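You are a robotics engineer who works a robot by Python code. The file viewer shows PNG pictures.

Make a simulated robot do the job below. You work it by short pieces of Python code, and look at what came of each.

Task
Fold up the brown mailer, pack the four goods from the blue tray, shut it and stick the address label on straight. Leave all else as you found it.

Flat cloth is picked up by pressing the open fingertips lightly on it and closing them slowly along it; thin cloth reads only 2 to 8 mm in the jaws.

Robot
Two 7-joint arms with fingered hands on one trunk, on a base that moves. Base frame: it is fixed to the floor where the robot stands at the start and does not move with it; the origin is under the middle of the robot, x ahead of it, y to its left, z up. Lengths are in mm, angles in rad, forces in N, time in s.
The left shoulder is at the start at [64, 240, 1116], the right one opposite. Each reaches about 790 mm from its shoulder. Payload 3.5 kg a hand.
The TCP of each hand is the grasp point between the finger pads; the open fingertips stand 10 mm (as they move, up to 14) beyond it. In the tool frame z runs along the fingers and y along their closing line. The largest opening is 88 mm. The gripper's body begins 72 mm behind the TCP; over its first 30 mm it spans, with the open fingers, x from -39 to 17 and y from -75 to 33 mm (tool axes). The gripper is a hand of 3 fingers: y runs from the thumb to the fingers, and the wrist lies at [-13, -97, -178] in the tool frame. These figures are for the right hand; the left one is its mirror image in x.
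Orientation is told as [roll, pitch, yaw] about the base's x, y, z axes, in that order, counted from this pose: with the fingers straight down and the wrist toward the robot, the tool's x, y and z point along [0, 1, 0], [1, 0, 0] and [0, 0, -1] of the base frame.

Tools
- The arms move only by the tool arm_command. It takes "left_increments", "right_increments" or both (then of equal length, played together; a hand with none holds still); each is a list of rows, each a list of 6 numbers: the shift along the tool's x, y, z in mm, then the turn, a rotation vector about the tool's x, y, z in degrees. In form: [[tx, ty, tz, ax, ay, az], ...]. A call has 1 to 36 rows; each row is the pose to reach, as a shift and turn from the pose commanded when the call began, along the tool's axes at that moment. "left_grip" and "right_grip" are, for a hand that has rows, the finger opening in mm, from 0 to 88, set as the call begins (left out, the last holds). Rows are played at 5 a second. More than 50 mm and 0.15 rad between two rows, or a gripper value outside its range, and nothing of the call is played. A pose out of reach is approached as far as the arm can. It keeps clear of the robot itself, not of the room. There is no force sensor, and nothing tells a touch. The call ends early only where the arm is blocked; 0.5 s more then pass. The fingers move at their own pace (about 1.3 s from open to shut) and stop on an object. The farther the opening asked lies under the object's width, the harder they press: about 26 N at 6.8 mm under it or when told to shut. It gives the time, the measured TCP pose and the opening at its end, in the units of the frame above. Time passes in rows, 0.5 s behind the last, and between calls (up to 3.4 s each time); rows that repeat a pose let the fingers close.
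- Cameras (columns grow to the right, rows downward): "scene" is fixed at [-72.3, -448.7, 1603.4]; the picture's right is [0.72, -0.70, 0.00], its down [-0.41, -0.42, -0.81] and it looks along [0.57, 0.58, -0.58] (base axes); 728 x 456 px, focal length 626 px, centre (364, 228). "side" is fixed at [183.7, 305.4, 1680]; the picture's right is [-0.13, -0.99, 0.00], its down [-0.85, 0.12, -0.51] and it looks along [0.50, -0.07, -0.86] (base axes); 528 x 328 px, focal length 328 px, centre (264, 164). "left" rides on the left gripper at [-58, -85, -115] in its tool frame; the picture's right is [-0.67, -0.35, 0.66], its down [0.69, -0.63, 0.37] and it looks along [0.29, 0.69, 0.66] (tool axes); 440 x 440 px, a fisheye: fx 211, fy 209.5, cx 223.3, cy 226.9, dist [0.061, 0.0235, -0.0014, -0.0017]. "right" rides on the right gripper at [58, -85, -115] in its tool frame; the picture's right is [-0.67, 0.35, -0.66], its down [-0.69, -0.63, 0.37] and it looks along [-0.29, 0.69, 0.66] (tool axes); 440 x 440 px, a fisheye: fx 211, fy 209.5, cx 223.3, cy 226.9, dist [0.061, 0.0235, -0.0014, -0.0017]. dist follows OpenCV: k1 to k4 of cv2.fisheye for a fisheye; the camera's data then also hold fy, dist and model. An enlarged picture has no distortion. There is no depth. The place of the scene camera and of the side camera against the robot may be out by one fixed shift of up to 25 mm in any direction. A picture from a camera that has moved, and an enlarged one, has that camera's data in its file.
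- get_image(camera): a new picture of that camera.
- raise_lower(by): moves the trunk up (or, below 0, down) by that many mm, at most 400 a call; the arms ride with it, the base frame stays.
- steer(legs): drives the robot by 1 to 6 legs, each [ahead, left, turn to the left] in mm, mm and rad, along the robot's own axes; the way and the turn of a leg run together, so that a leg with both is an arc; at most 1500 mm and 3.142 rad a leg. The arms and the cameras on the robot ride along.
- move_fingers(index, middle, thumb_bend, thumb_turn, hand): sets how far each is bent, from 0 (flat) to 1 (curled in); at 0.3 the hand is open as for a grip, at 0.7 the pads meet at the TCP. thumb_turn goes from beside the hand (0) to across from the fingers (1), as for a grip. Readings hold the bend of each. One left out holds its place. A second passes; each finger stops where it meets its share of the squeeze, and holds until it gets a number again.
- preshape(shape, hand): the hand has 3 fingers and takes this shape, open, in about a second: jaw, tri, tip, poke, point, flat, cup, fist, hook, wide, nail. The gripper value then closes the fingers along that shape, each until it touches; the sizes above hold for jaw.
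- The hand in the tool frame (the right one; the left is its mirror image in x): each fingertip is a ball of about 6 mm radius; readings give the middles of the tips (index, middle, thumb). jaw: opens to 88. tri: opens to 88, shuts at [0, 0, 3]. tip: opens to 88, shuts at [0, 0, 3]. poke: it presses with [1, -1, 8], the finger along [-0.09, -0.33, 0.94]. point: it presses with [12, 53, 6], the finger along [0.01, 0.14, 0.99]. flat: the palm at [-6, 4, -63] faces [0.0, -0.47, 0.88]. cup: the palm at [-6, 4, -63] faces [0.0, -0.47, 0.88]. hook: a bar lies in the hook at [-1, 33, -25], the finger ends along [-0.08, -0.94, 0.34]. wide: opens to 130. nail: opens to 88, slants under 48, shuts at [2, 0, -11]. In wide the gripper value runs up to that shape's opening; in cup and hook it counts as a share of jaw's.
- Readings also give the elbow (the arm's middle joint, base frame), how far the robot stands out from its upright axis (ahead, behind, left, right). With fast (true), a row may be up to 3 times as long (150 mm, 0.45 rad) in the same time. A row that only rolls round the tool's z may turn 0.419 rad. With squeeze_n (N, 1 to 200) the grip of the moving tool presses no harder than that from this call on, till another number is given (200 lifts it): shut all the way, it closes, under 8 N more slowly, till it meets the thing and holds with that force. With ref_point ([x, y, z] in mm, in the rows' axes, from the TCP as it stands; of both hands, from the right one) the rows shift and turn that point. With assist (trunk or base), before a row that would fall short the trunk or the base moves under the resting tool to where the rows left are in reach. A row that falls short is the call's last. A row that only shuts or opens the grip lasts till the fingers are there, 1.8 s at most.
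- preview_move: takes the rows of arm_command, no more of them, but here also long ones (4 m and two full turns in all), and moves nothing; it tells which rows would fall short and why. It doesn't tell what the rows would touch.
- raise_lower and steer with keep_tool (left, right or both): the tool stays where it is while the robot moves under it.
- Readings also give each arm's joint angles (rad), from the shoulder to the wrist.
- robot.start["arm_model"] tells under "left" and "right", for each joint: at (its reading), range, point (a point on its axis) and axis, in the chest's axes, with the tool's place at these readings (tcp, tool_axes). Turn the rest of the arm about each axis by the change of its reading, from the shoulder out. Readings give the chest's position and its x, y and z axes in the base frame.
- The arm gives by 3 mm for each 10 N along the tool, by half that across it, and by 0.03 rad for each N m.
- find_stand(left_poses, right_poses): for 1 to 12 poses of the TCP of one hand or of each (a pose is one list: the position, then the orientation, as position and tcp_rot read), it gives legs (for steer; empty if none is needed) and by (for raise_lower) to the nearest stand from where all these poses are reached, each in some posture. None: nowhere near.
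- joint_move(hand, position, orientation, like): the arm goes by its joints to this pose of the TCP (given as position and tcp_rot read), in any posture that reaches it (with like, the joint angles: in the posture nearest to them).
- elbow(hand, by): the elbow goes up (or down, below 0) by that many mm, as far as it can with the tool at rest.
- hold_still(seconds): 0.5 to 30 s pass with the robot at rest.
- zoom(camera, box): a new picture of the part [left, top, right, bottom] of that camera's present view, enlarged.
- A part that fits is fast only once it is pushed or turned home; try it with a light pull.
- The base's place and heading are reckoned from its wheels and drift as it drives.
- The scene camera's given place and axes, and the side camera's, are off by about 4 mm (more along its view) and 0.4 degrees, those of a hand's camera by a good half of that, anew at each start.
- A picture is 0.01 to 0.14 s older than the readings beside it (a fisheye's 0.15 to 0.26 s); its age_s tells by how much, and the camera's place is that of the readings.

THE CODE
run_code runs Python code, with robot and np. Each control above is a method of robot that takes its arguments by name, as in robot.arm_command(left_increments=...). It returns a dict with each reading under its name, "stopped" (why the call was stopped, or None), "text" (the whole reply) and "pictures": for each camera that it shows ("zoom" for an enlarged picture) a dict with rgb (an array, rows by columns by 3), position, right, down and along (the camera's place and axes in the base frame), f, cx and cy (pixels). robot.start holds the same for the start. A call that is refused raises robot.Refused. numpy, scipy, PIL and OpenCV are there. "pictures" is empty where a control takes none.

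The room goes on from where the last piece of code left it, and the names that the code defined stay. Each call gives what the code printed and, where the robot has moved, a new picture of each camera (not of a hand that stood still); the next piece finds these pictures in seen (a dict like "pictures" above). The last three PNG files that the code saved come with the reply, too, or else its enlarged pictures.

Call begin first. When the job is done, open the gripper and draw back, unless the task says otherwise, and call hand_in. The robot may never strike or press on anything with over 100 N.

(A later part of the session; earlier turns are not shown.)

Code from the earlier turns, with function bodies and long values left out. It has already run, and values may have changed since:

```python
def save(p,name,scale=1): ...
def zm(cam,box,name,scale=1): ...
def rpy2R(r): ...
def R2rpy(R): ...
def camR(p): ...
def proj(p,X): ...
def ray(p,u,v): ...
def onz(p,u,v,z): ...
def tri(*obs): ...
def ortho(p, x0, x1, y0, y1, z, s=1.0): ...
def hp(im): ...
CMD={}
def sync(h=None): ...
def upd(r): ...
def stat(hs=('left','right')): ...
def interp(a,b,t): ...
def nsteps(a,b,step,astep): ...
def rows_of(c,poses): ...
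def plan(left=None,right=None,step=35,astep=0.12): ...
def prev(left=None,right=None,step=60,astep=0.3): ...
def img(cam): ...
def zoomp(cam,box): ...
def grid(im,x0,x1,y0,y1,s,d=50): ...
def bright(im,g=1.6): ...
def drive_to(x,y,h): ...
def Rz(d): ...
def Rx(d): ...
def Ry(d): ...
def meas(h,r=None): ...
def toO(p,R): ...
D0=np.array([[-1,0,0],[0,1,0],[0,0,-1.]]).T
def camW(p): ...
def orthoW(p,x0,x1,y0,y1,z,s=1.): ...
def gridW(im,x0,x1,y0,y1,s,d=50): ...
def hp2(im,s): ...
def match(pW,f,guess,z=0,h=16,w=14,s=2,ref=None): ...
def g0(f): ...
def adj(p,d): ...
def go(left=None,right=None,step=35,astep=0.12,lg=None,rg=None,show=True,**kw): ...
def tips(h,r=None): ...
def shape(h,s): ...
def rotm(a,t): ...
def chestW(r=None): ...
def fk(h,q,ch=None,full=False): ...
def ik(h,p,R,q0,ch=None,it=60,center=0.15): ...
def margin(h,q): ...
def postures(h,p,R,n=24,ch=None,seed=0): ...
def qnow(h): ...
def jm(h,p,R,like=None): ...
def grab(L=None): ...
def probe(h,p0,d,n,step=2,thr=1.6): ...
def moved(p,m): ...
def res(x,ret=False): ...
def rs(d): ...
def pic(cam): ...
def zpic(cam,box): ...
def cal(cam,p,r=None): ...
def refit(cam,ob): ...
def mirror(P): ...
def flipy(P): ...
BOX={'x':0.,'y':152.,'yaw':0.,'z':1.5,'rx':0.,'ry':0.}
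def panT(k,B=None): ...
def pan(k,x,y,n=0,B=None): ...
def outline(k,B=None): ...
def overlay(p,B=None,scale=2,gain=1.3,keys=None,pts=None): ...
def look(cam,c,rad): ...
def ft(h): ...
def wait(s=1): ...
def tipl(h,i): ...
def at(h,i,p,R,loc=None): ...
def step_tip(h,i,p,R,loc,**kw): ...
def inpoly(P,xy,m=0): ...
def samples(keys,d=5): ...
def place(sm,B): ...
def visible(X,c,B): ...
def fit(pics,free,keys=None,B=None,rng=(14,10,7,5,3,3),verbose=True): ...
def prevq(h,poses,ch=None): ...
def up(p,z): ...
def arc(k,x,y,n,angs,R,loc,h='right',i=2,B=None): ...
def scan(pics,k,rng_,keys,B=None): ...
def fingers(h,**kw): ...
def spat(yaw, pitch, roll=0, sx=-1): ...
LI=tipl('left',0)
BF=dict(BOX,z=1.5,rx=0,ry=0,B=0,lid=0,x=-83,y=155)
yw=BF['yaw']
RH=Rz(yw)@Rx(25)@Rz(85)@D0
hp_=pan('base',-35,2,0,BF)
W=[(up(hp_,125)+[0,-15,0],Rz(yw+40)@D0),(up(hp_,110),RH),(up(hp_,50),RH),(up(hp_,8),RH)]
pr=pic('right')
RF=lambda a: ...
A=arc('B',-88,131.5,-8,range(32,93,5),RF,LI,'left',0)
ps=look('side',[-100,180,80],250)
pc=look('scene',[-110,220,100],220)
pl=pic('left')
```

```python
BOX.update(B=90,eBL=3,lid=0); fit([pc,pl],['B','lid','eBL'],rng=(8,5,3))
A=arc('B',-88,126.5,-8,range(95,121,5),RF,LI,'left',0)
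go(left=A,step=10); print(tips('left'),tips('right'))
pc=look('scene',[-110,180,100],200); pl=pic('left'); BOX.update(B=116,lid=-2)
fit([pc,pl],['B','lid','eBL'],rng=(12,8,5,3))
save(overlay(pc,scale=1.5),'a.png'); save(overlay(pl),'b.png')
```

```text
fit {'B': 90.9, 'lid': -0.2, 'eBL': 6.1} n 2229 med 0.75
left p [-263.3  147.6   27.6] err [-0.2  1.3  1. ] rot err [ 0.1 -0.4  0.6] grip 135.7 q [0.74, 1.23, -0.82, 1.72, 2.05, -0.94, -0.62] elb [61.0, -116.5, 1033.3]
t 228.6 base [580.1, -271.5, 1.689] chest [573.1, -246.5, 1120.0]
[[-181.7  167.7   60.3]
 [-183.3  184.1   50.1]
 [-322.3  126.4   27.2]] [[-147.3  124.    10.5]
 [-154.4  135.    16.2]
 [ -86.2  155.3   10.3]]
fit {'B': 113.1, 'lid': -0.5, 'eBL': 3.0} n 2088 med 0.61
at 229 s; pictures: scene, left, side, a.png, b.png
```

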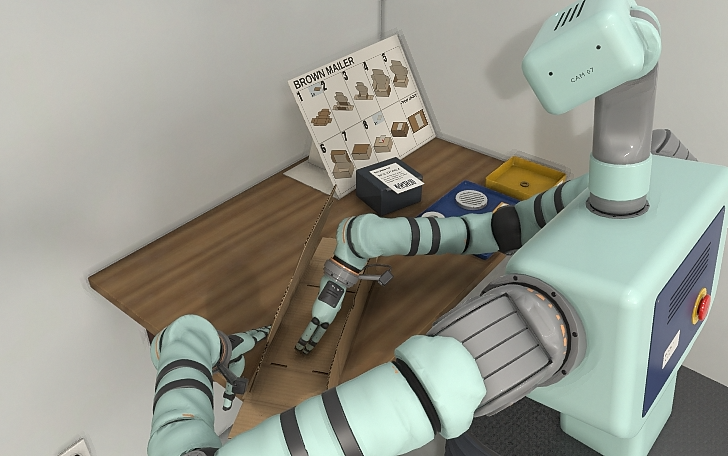

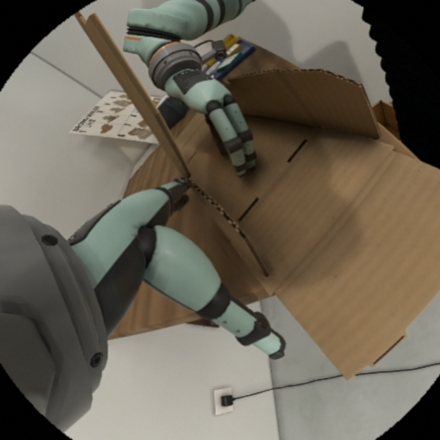

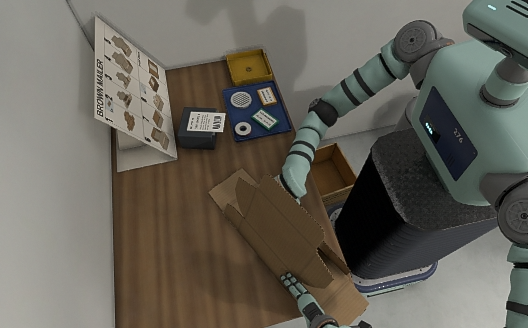

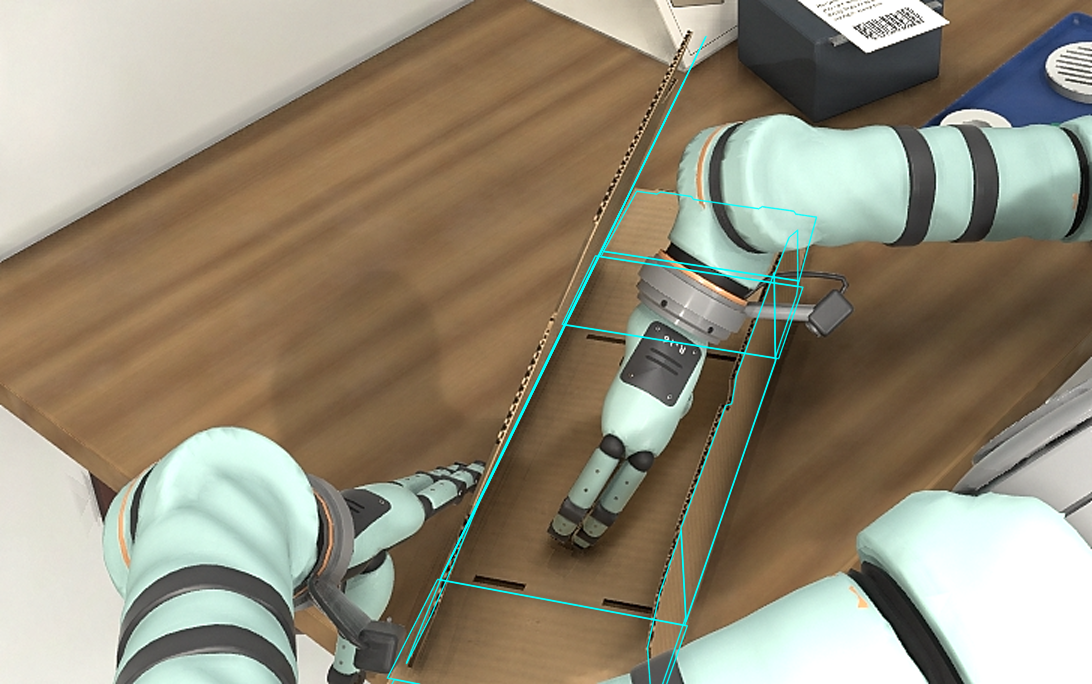

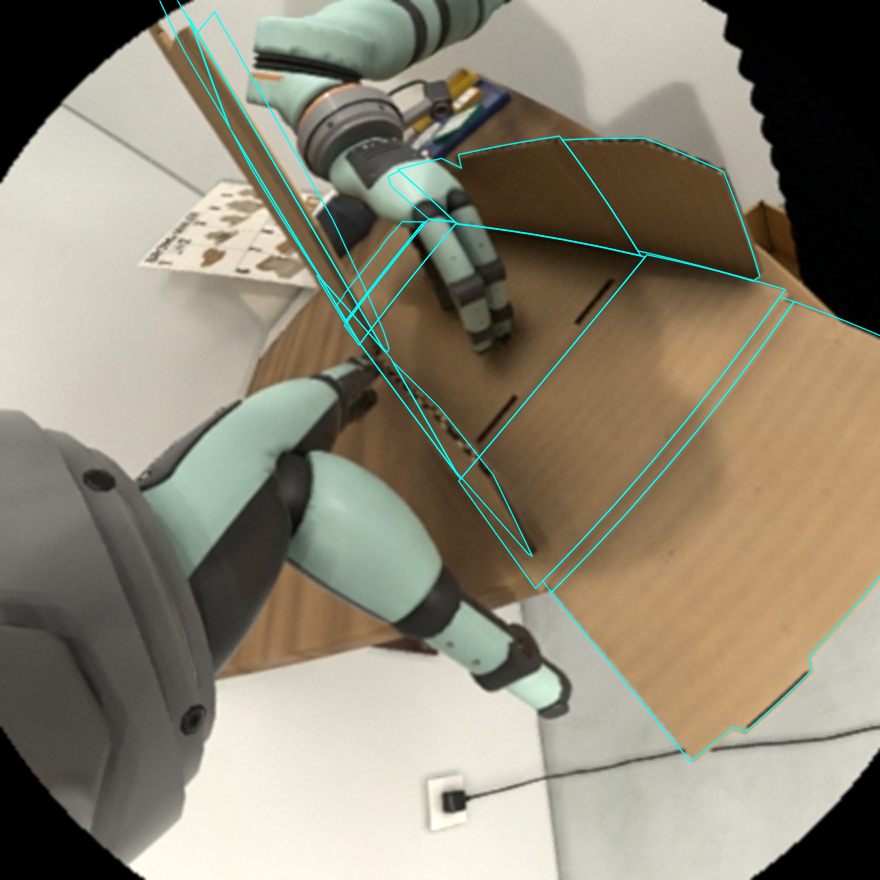

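```python
hp2_=pan('base',-35,-9,0)
go(right=(up(hp2_,7.5),RH),step=4,show=False)
ps=look('side',[-100,150,40],220); fit([ps,pic('left')],['x','y','yaw'],keys=['base','oL','iL','oR','iR','F','eFL','eFR'],rng=(6,4,3))
A=arc('B',-88,127.5,-8,range(124,141,4),RF,LI,'left',0)
go(left=A,step=6); print(tips('left'),tips('right'))
pc=look('scene',[-110,160,100],200); pl=pic('left'); BOX.update(B=128,lid=-18)
fit([pc,pl],['x','y','yaw','B','lid','eBL'],rng=(12,8,5,3))
save(overlay(pc,scale=1.5),'a.png'); save(overlay(pl),'b.png')
```

```text
fit {'x': -82.2, 'y': 150.7, 'yaw': 26.3} n 724 med 0.78
left p [-253.2  129.5   22.9] err [2.1 3.5 3.7] rot err [ 0.4 -1.3  1.3] grip 130.4 q [0.73, 1.26, -0.86, 1.81, 1.97, -0.87, -0.55] elb [57.8, -125.5, 1040.8]
t 231.8 base [580.2, -271.5, 1.689] chest [574.0, -245.4, 1120.5]
[[-174.6  147.2   48.5]
 [-172.8  167.5   42.9]
 [-312.   107.6   23.2]] [[-141.8  114.5   10.6]
 [-149.1  125.9   16. ]
 [ -80.8  146.5   10.7]]
fit {'x': -81.2, 'y': 145.9, 'yaw': 27.7, 'B': 122.6, 'lid': -10.5, 'eBL': 2.0} n 1765 med 0.59
at 232 s; pictures: scene, right, left, side, a.png, b.png
```

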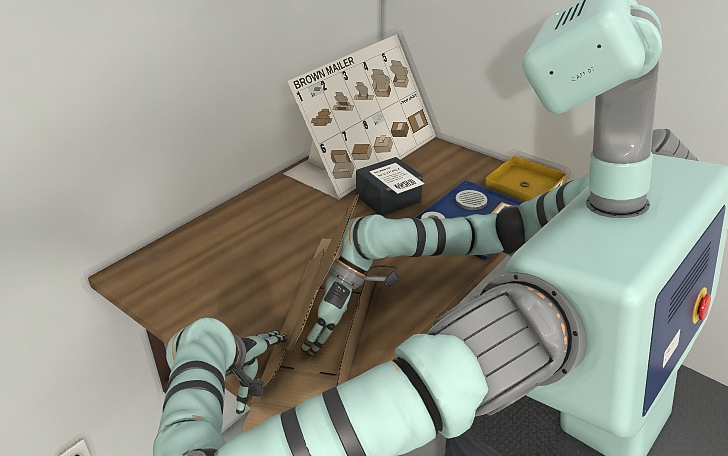

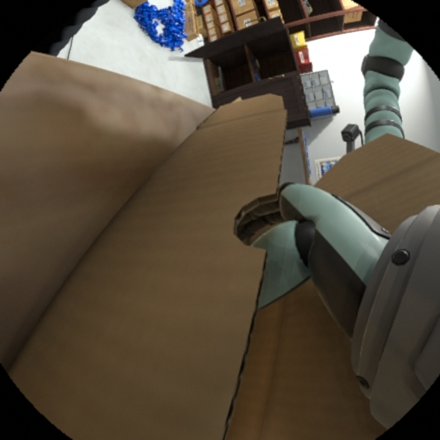

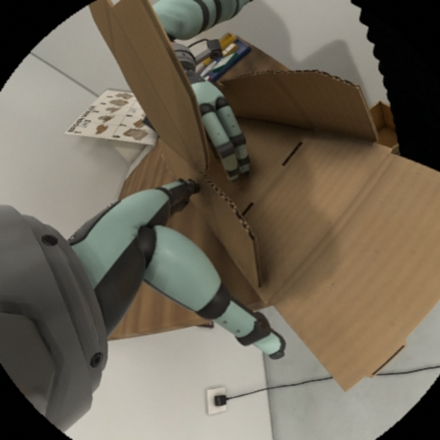

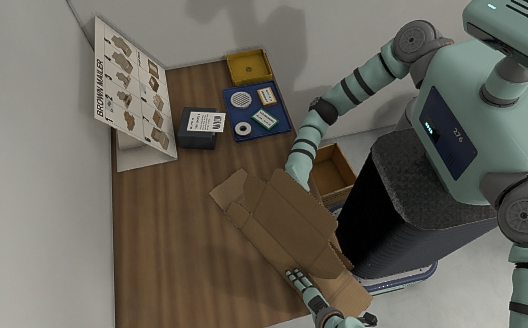

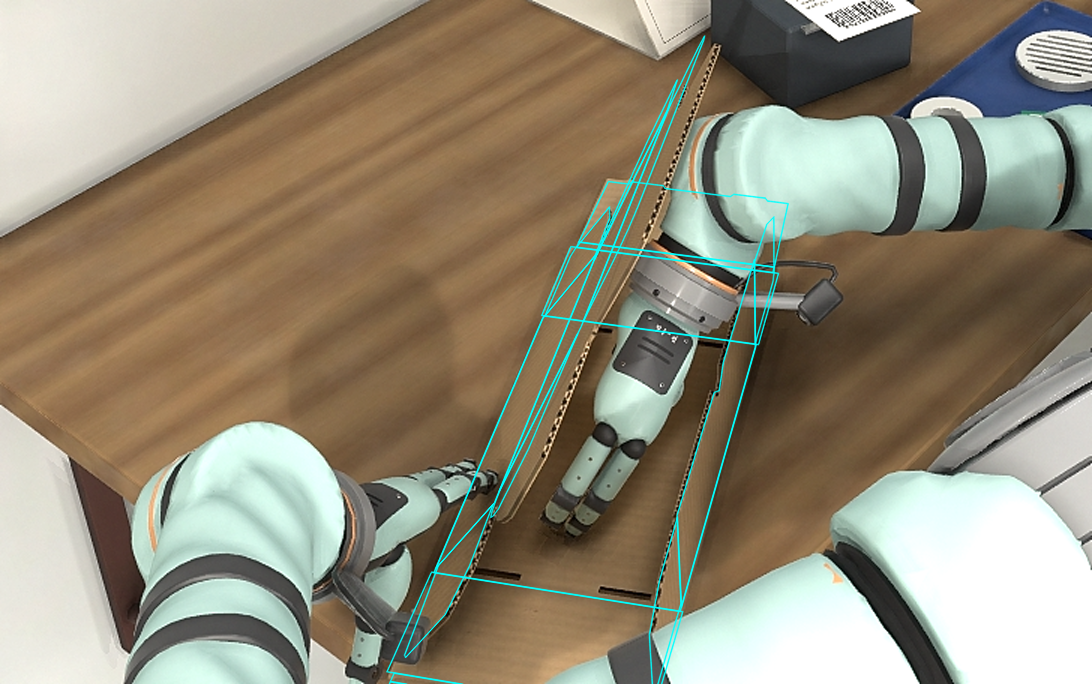

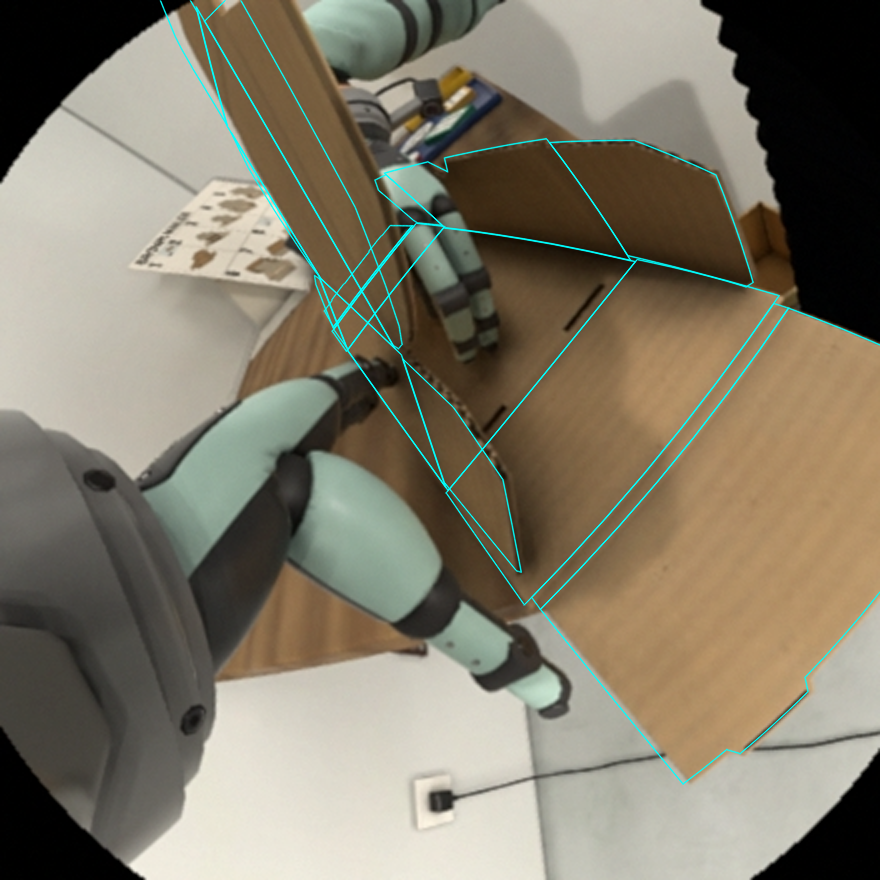

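```python
go(right=(up(hp2_,6),RH),step=4,show=False)
def wallang(h,i,k='B',rad=7.3):
    R,t=panT('base'); q=R.T@(tips(h)[i]-t); d=71.5-q[1]; r_=np.hypot(d,q[2]); return round(180-np.degrees(np.arctan2(q[2],d))+np.degrees(np.arcsin(rad/r_))*1,1),round(r_,1)
A=arc('B',-85,123.5,-8,[138,142,146],RF,LI,'left',0)
go(left=A,step=4); print(tips('left'))
pc=look('scene',[-110,160,100],200); pl=pic('left'); BOX.update(B=132,lid=-16)
fit([pc,pl],['x','y','yaw','B','lid','eBL'],rng=(12,8,5,3)); print(wallang('left',0))
save(overlay(pc,scale=1.5),'a.png'); save(overlay(pl),'b.png')
```

```text
left p [-250.9  122.3   12.5] err [ 0.   2.9 -0.3] rot err [ 0.2 -1.3  1.3] grip 138.5 q [0.71, 1.25, -0.87, 1.82, 1.94, -0.84, -0.54] elb [58.4, -128.3, 1031.1]
t 234.0 base [580.1, -271.5, 1.689] chest [572.5, -247.6, 1120.7]
[[-165.   140.4   46.9]
 [-170.7  160.3   34. ]
 [-309.7  100.4   12.9]]
fit {'x': -77.4, 'y': 144.6, 'yaw': 29.8, 'B': 126.8, 'lid': -11.3, 'eBL': 0.4} n 1687 med 0.68
(np.float64(132.4), np.float64(55.3))
at 234 s; pictures: scene, left, side, a.png, b.png
```

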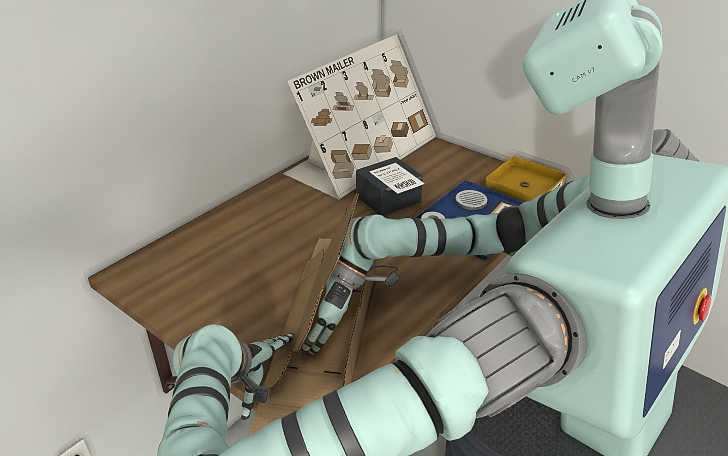

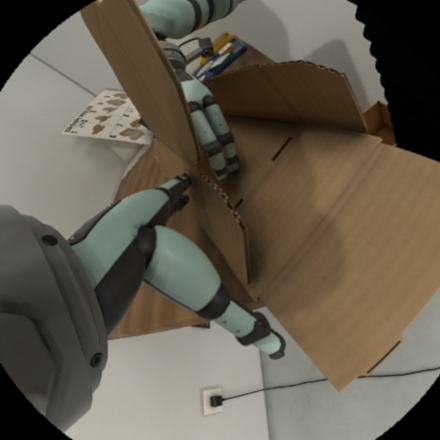

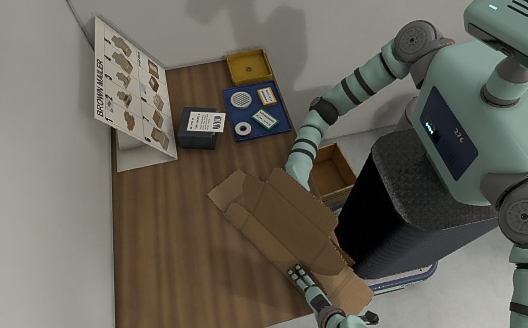

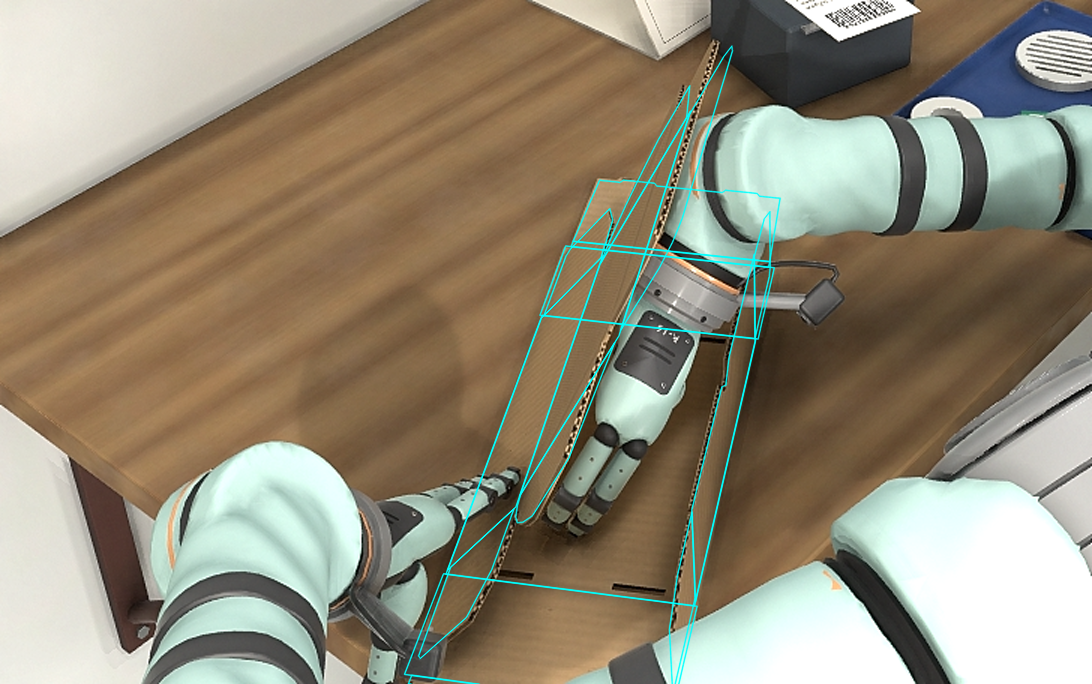

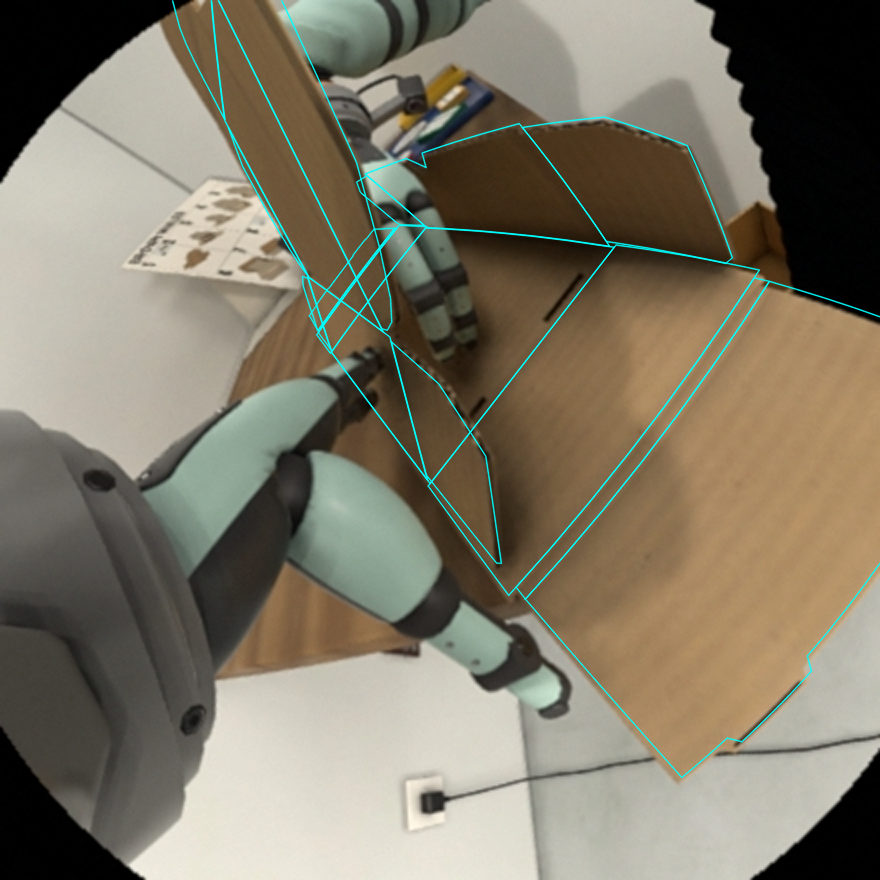

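```python
RF2=lambda a:spat(20,np.interp(a,[60,134],[22,26]))
go(left=arc('B',-85,126.5,-8,range(135,59,-5),RF2,LI,'left',0),step=10); wait(1.5)
pc=look('scene',[-110,180,100],220); pl=pic('left'); ps=look('side',[-100,170,80],250); BOX.update(B=86,lid=0,eBL=3)
fit([pc,pl],['x','y','yaw','B','lid','eBL'],rng=(20,12,8,5,3))
save(overlay(pc,scale=1.5),'a.png'); save(overlay(ps),'b.png')
```

```text
left p [-278.5  179.5   16.5] err [2.2 3.4 1.3] rot err [0.2 0.3 0.1] grip 130.1 q [0.75, 1.15, -0.8, 1.54, 2.14, -0.97, -0.76] elb [69.6, -105.0, 1017.8]
t 238.4 base [580.2, -271.5, 1.689] chest [573.6, -247.2, 1121.1]
fit {'x': -77.1, 'y': 144.4, 'yaw': 29.7, 'B': 95.4, 'lid': -8.9, 'eBL': 3.2} n 1967 med 0.73
at 240 s; pictures: scene, left, side, a.png, b.png
```

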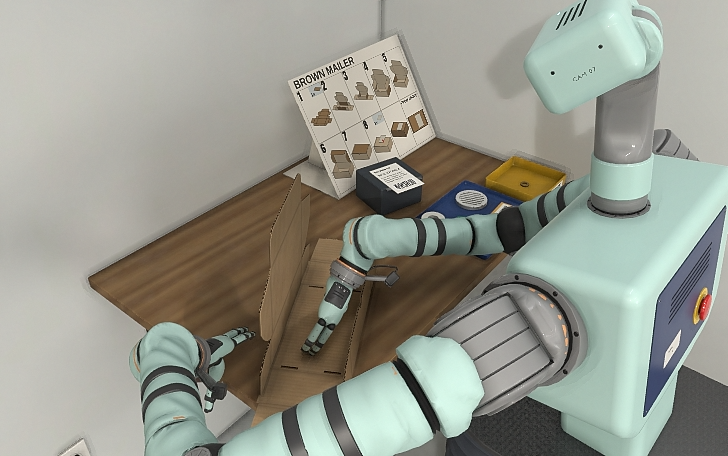

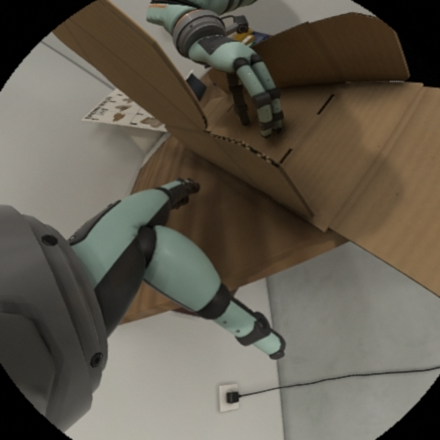

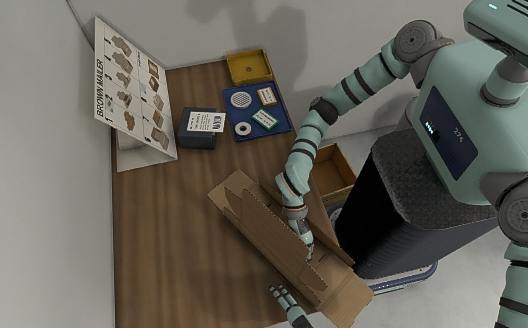

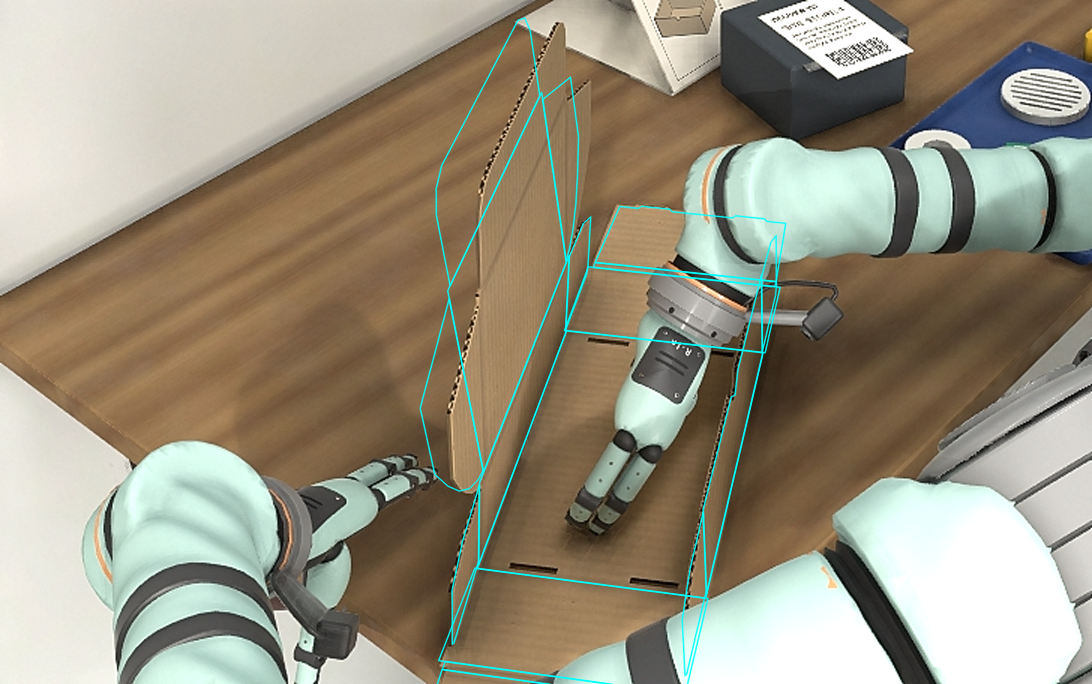

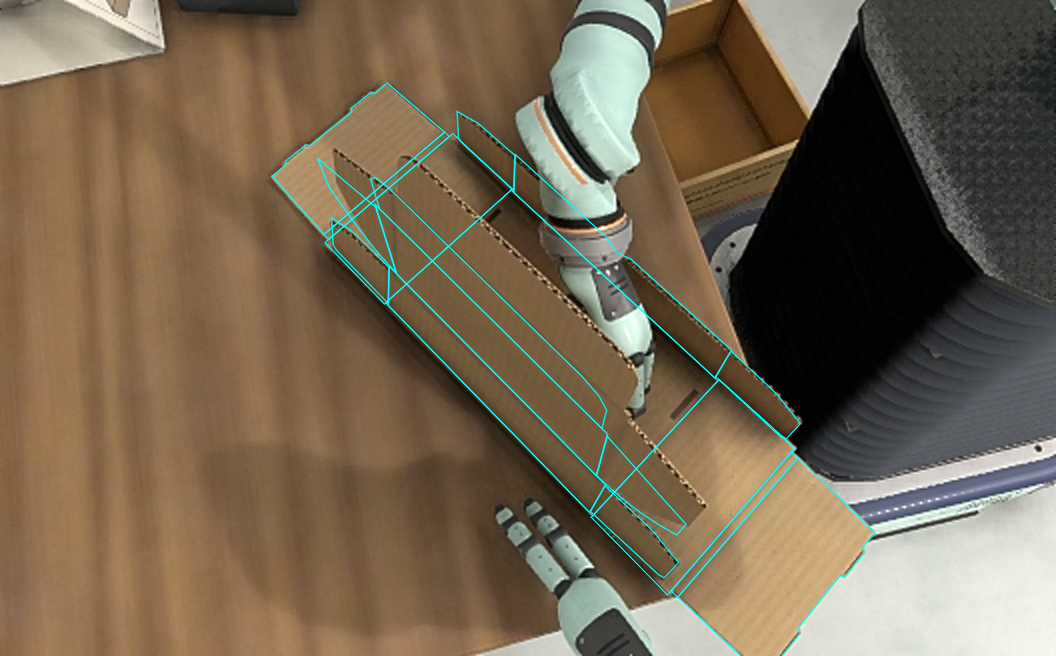

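```python
BOX.update(B=95,lid=0,eBL=3)
fit([pc,pl,ps],['x','y','yaw','B','lid','eBL','eBR','F','tuck','fL','fR','eFL','eFR'],rng=(8,5,3,3))
save(overlay(pc,scale=1.5),'a.png'); save(overlay(ps),'b.png'); save(overlay(pl),'c.png')
```

```text
fit {'x': -77.6, 'y': 144.4, 'yaw': 30.0, 'B': 95.4, 'lid': -2.2, 'eBL': 2.3, 'eBR': 0.5, 'F': 91.5, 'tuck': 1.2, 'fL': 2.1, 'fR': 1.5, 'eFL': -0.1, 'eFR': -0.4} n 3324 med 0.49
at 240 s; pictures: a.png, b.png, c.png
```

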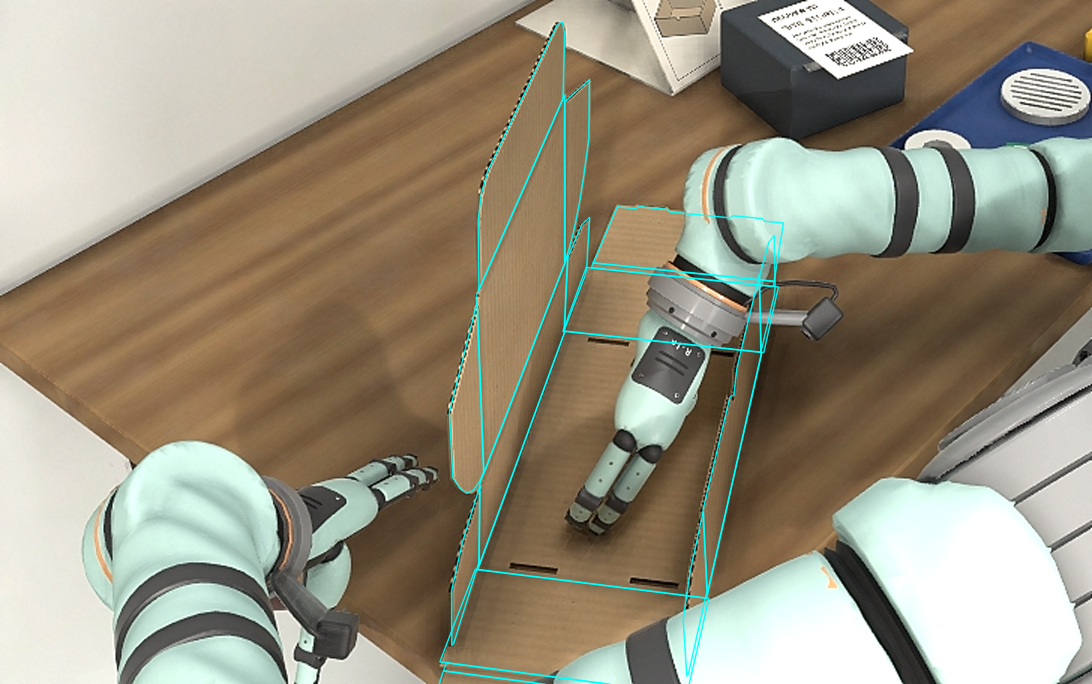

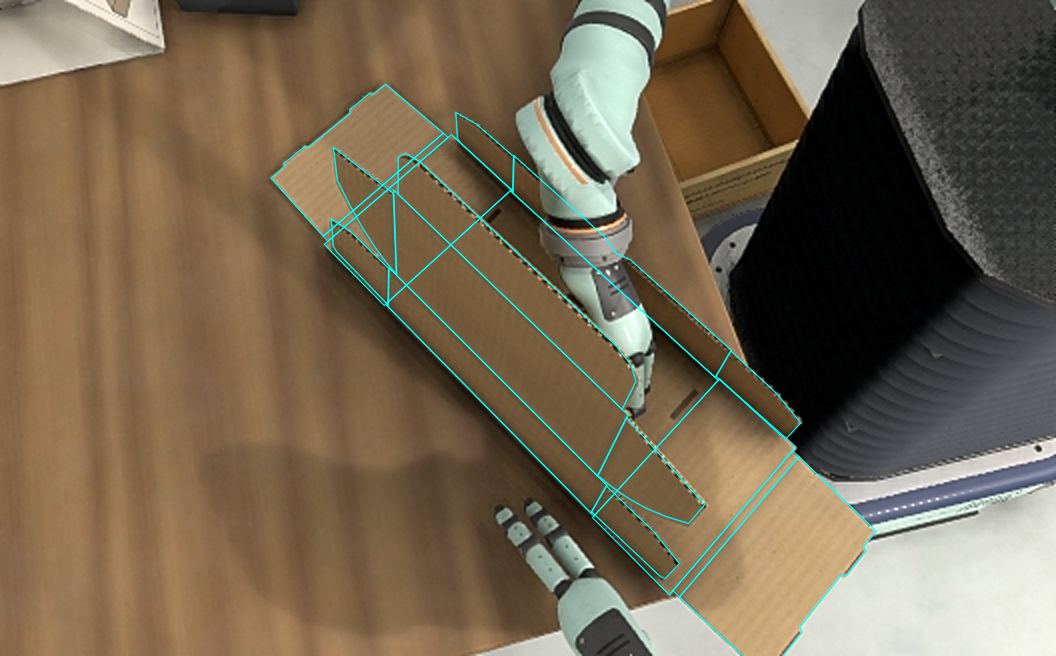

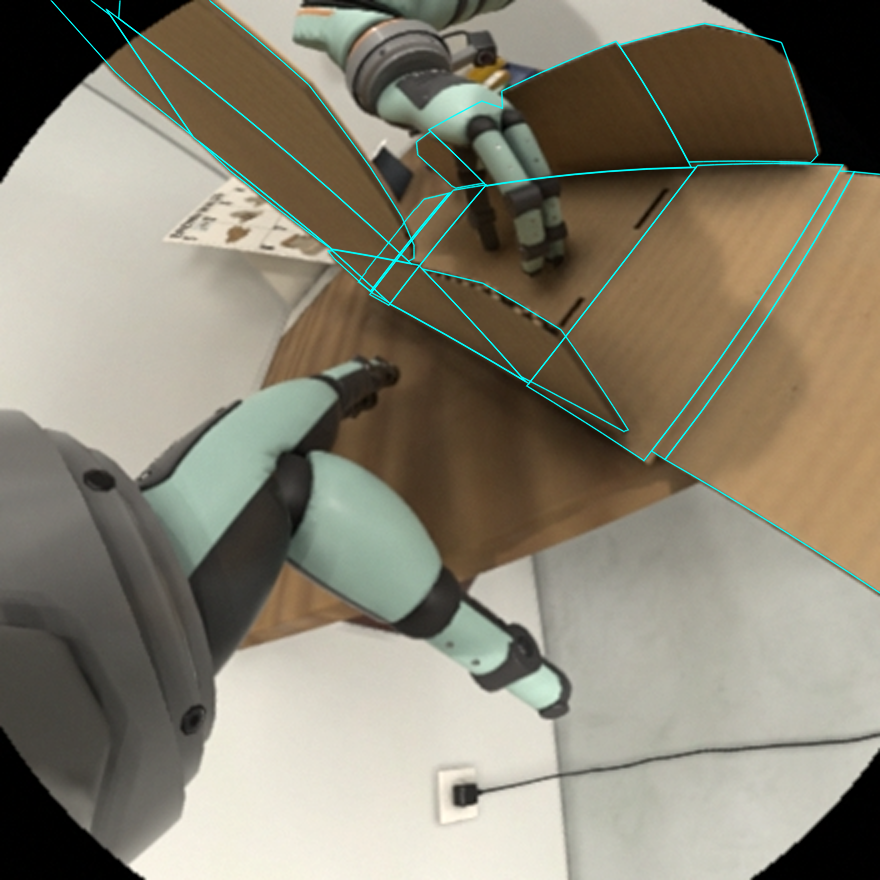

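```python
BOX.update(tuck=0,fL=0,fR=0)
yw=BOX['yaw']
RH=Rz(yw)@Rx(14)@Rz(85)@D0
hp_=pan('base',18,0,0)
go(right=[(CMD['right'][0]+[0,0,22],None),(up(hp_,28),RH)],step=15,rg=88); wait(1)
go(right=(up(hp_,6.5),RH),step=6); print(tips('right'))
fingers('left',middle=0.9); wait(1); print(ft('left'))
LI=tipl('left',0)
RS=spat(yw,24)
A=arc('eBL',-110.5-54,71.5+46,-7.5,range(-8,127,6),RS,LI,'left',0)
p0=pan('eBL',-110.5-54,71.5+46,-25)
go(left=at('left',0,p0,RS,LI),step=15)
go(left=A[:13],step=12)
pc=look('scene',[-150,140,50],160); pl=pic('left'); ps=look('side',[-130,140,40],200); BOX.update(eBL=60)
fit([pc,pl,ps],['x','y','yaw','B','eBL'],rng=(12,8,5,3))
save(overlay(ps),'a.png'); save(overlay(pl),'b.png')
```

```text
right p [-62.9 152.6  29.7] err [-0.9 -0.8  1.7] rot err [-0.2  0.2  0.2] grip 81.4 q [1.03, 0.31, -0.77, 1.34, 1.77, -1.48, -0.83] elb [803.2, 79.8, 939.3]
t 241.5 base [580.2, -271.5, 1.689] chest [574.4, -245.4, 1119.8]
right p [-63.5 151.2   9.6] err [-1.5 -2.2  3.1] rot err [-0.   0.1  0. ] grip 81.7 q [1.01, 0.29, -0.78, 1.3, 1.74, -1.45, -0.88] elb [798.9, 74.1, 933.9]
t 244.0 base [580.2, -271.5, 1.689] chest [574.1, -246.3, 1120.9]
[[-105.2  126.6    6. ]
 [-111.8  139.     9.7]
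 [ -17.9  173.1    7.8]]
left ([[-9.7, 81.1, -21.0], [8.9, 28.3, 9.8], [-1.2, -62.6, -4.0]], [0.0, 0.47, 0.07, 0.97], 130.0)
([[-9.7, 81.1, -21.0], [7.7, -13.0, -14.4], [-0.6, -63.2, -4.7]], [0.0, 0.81, 0.11, 0.96], 130.6)
left p [-339.5  109.1   21.9] err [-0.   1.1 -1. ] rot err [ 0.2 -0.1  0.1] grip 130.6 q [0.48, 1.46, -0.73, 1.83, 2.11, -0.7, -0.72] elb [33.1, -183.3, 1067.6]
t 248.4 base [580.2, -271.5, 1.689] chest [572.9, -245.1, 1119.5]
left p [-285.8   64.4   18.6] err [-1.5  2.7  2.1] rot err [ 0.4 -1.3  1.9] grip 133.0 q [0.47, 1.48, -0.82, 2.07, 1.7, -0.51, -0.35] elb [34.4, -191.7, 1075.1]
t 251.6 base [580.2, -271.5, 1.689] chest [572.5, -248.3, 1120.0]
fit {'x': -68.5, 'y': 143.5, 'yaw': 34.0, 'B': 95.2, 'eBL': 34.7} n 1997 med 0.8
at 252 s; pictures: scene, right, left, side, a.png, b.png
```

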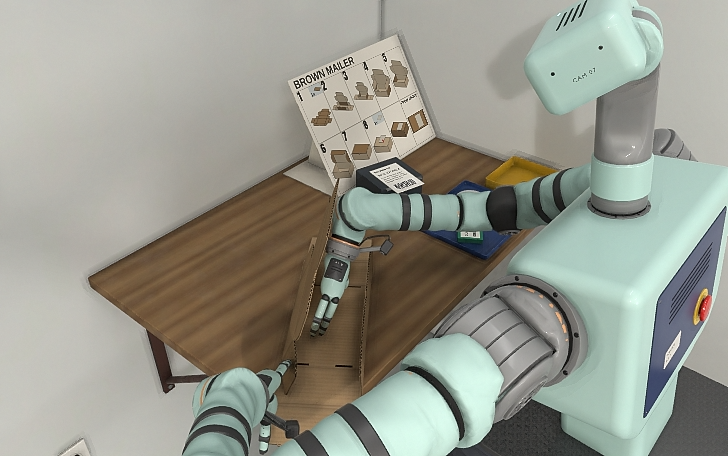

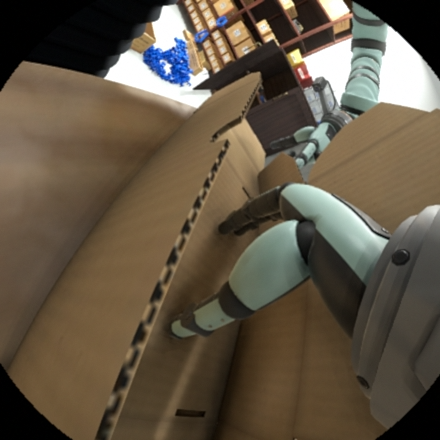

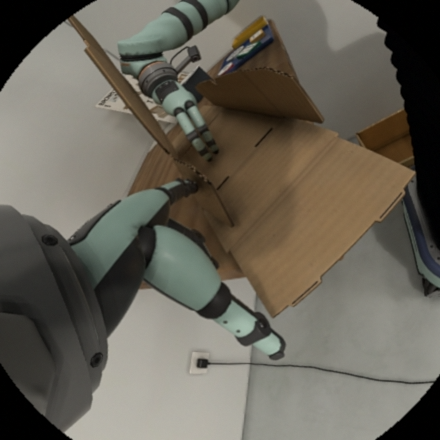

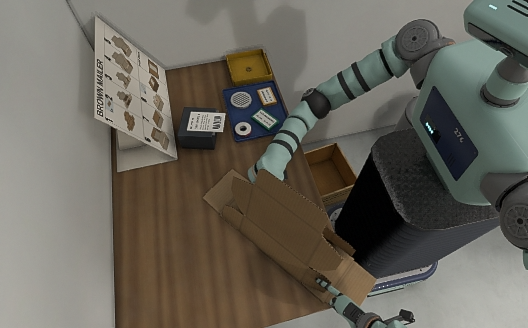

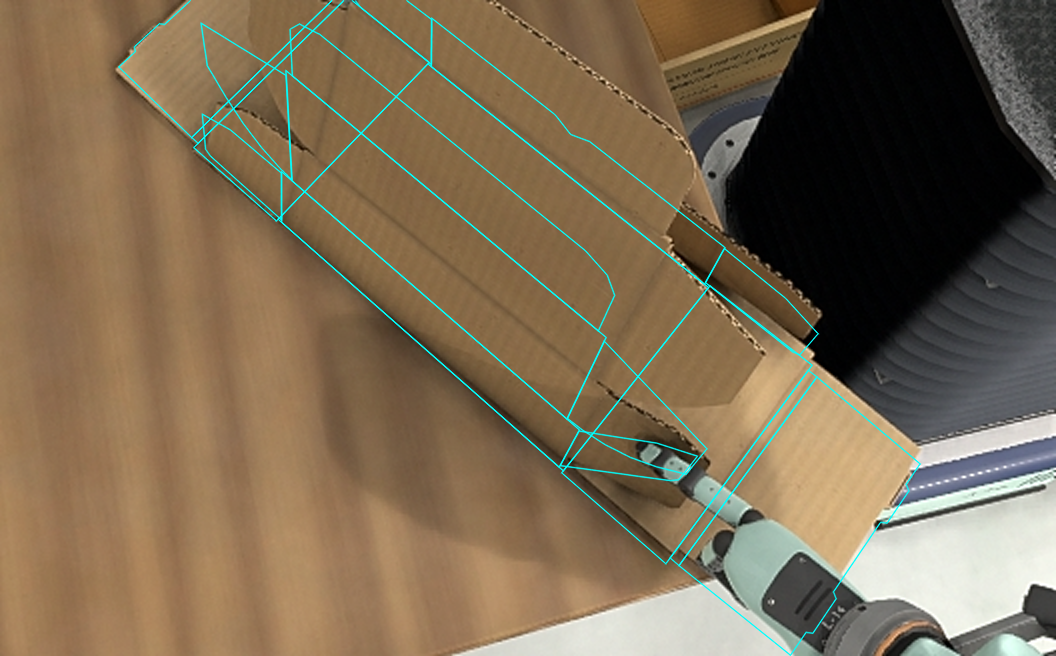

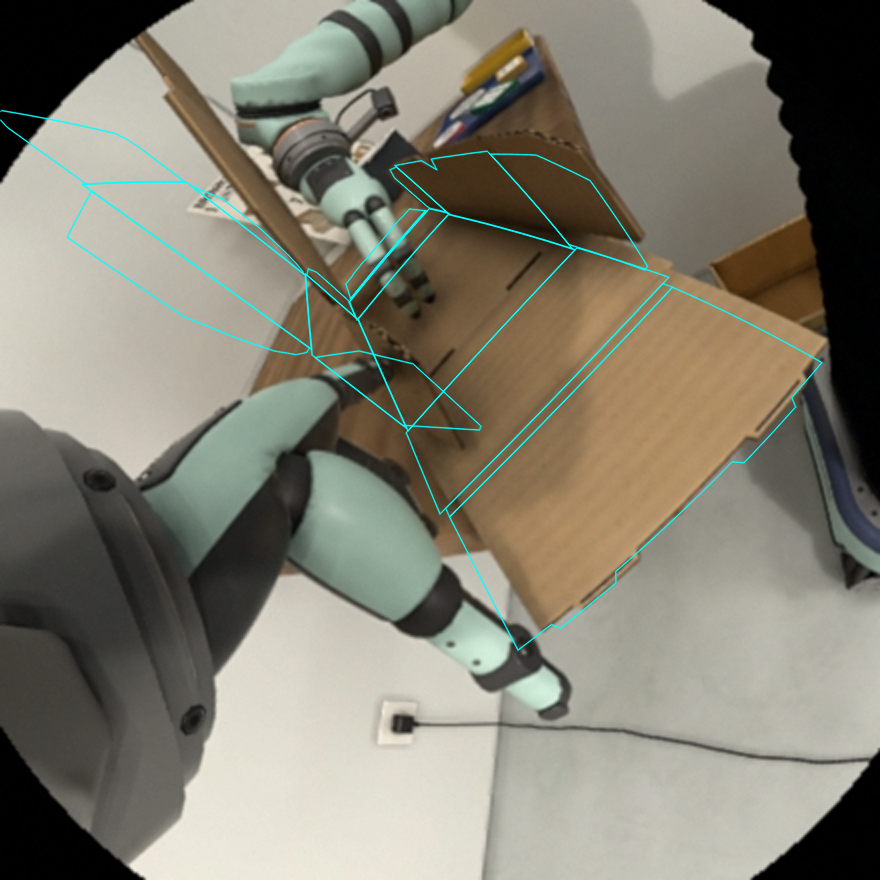

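```python
go(left=A[:13][::-1]+[at('left',0,p0,RS,LI)],step=12); wait(1)
pc=look('scene',[-110,160,80],220); pl=pic('left'); ps=look('side',[-100,150,60],240); BOX.update(eBL=3,B=95,x=-70,y=141,yaw=36)
fit([pc,pl,ps],['x','y','yaw'],keys=['base','oL','iL','oR','iR','F','eFL','eFR'],rng=(16,12,8,5,3))
fit([pc,pl,ps],['x','y','yaw','B','eBL','lid','F'],rng=(12,8,5,3))
print(tips('right'),ft('right')); stat(['right'])
save(overlay(ps),'a.png'); save(overlay(pl),'b.png'); save(overlay(pc,scale=1.5,pts=tips('right')),'c.png')
```

```text
left p [-338.5  109.4   22.2] err [ 0.9  1.3 -0.7] rot err [ 0.2 -0.1  0.3] grip 129.5 q [0.47, 1.45, -0.72, 1.83, 2.11, -0.7, -0.72] elb [36.8, -185.4, 1070.0]
t 257.5 base [580.2, -271.5, 1.689] chest [575.0, -245.7, 1118.8]
fit {'x': -64.8, 'y': 141.7, 'yaw': 36.0} n 1577 med 0.91
fit {'x': -64.8, 'y': 141.3, 'yaw': 36.1, 'B': 95.9, 'eBL': 5.9, 'lid': -2.7, 'F': 92.3} n 3374 med 0.67
[[ -97.   130.7    8.3]
 [-110.9  138.8   13.5]
 [ -17.9  173.9    8.6]] ([[5.5, 40.0, 3.9], [-8.6, 49.3, 2.4], [-0.4, -49.9, 1.5]], [0.39, 0.3, 0.36, 0.98], 78.0)
right p [-62.6 151.9  11.9] err [-0.6 -1.5  5.4] rot err [-0.4  0.9  0.2] grip 78.0 q [1.0, 0.3, -0.77, 1.3, 1.76, -1.46, -0.89] elb [796.9, 72.5, 931.7]
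t 258.6 base [580.2, -271.5, 1.689] chest [574.9, -245.8, 1118.7]
at 259 s; pictures: scene, left, side, a.png, b.png, c.png
```

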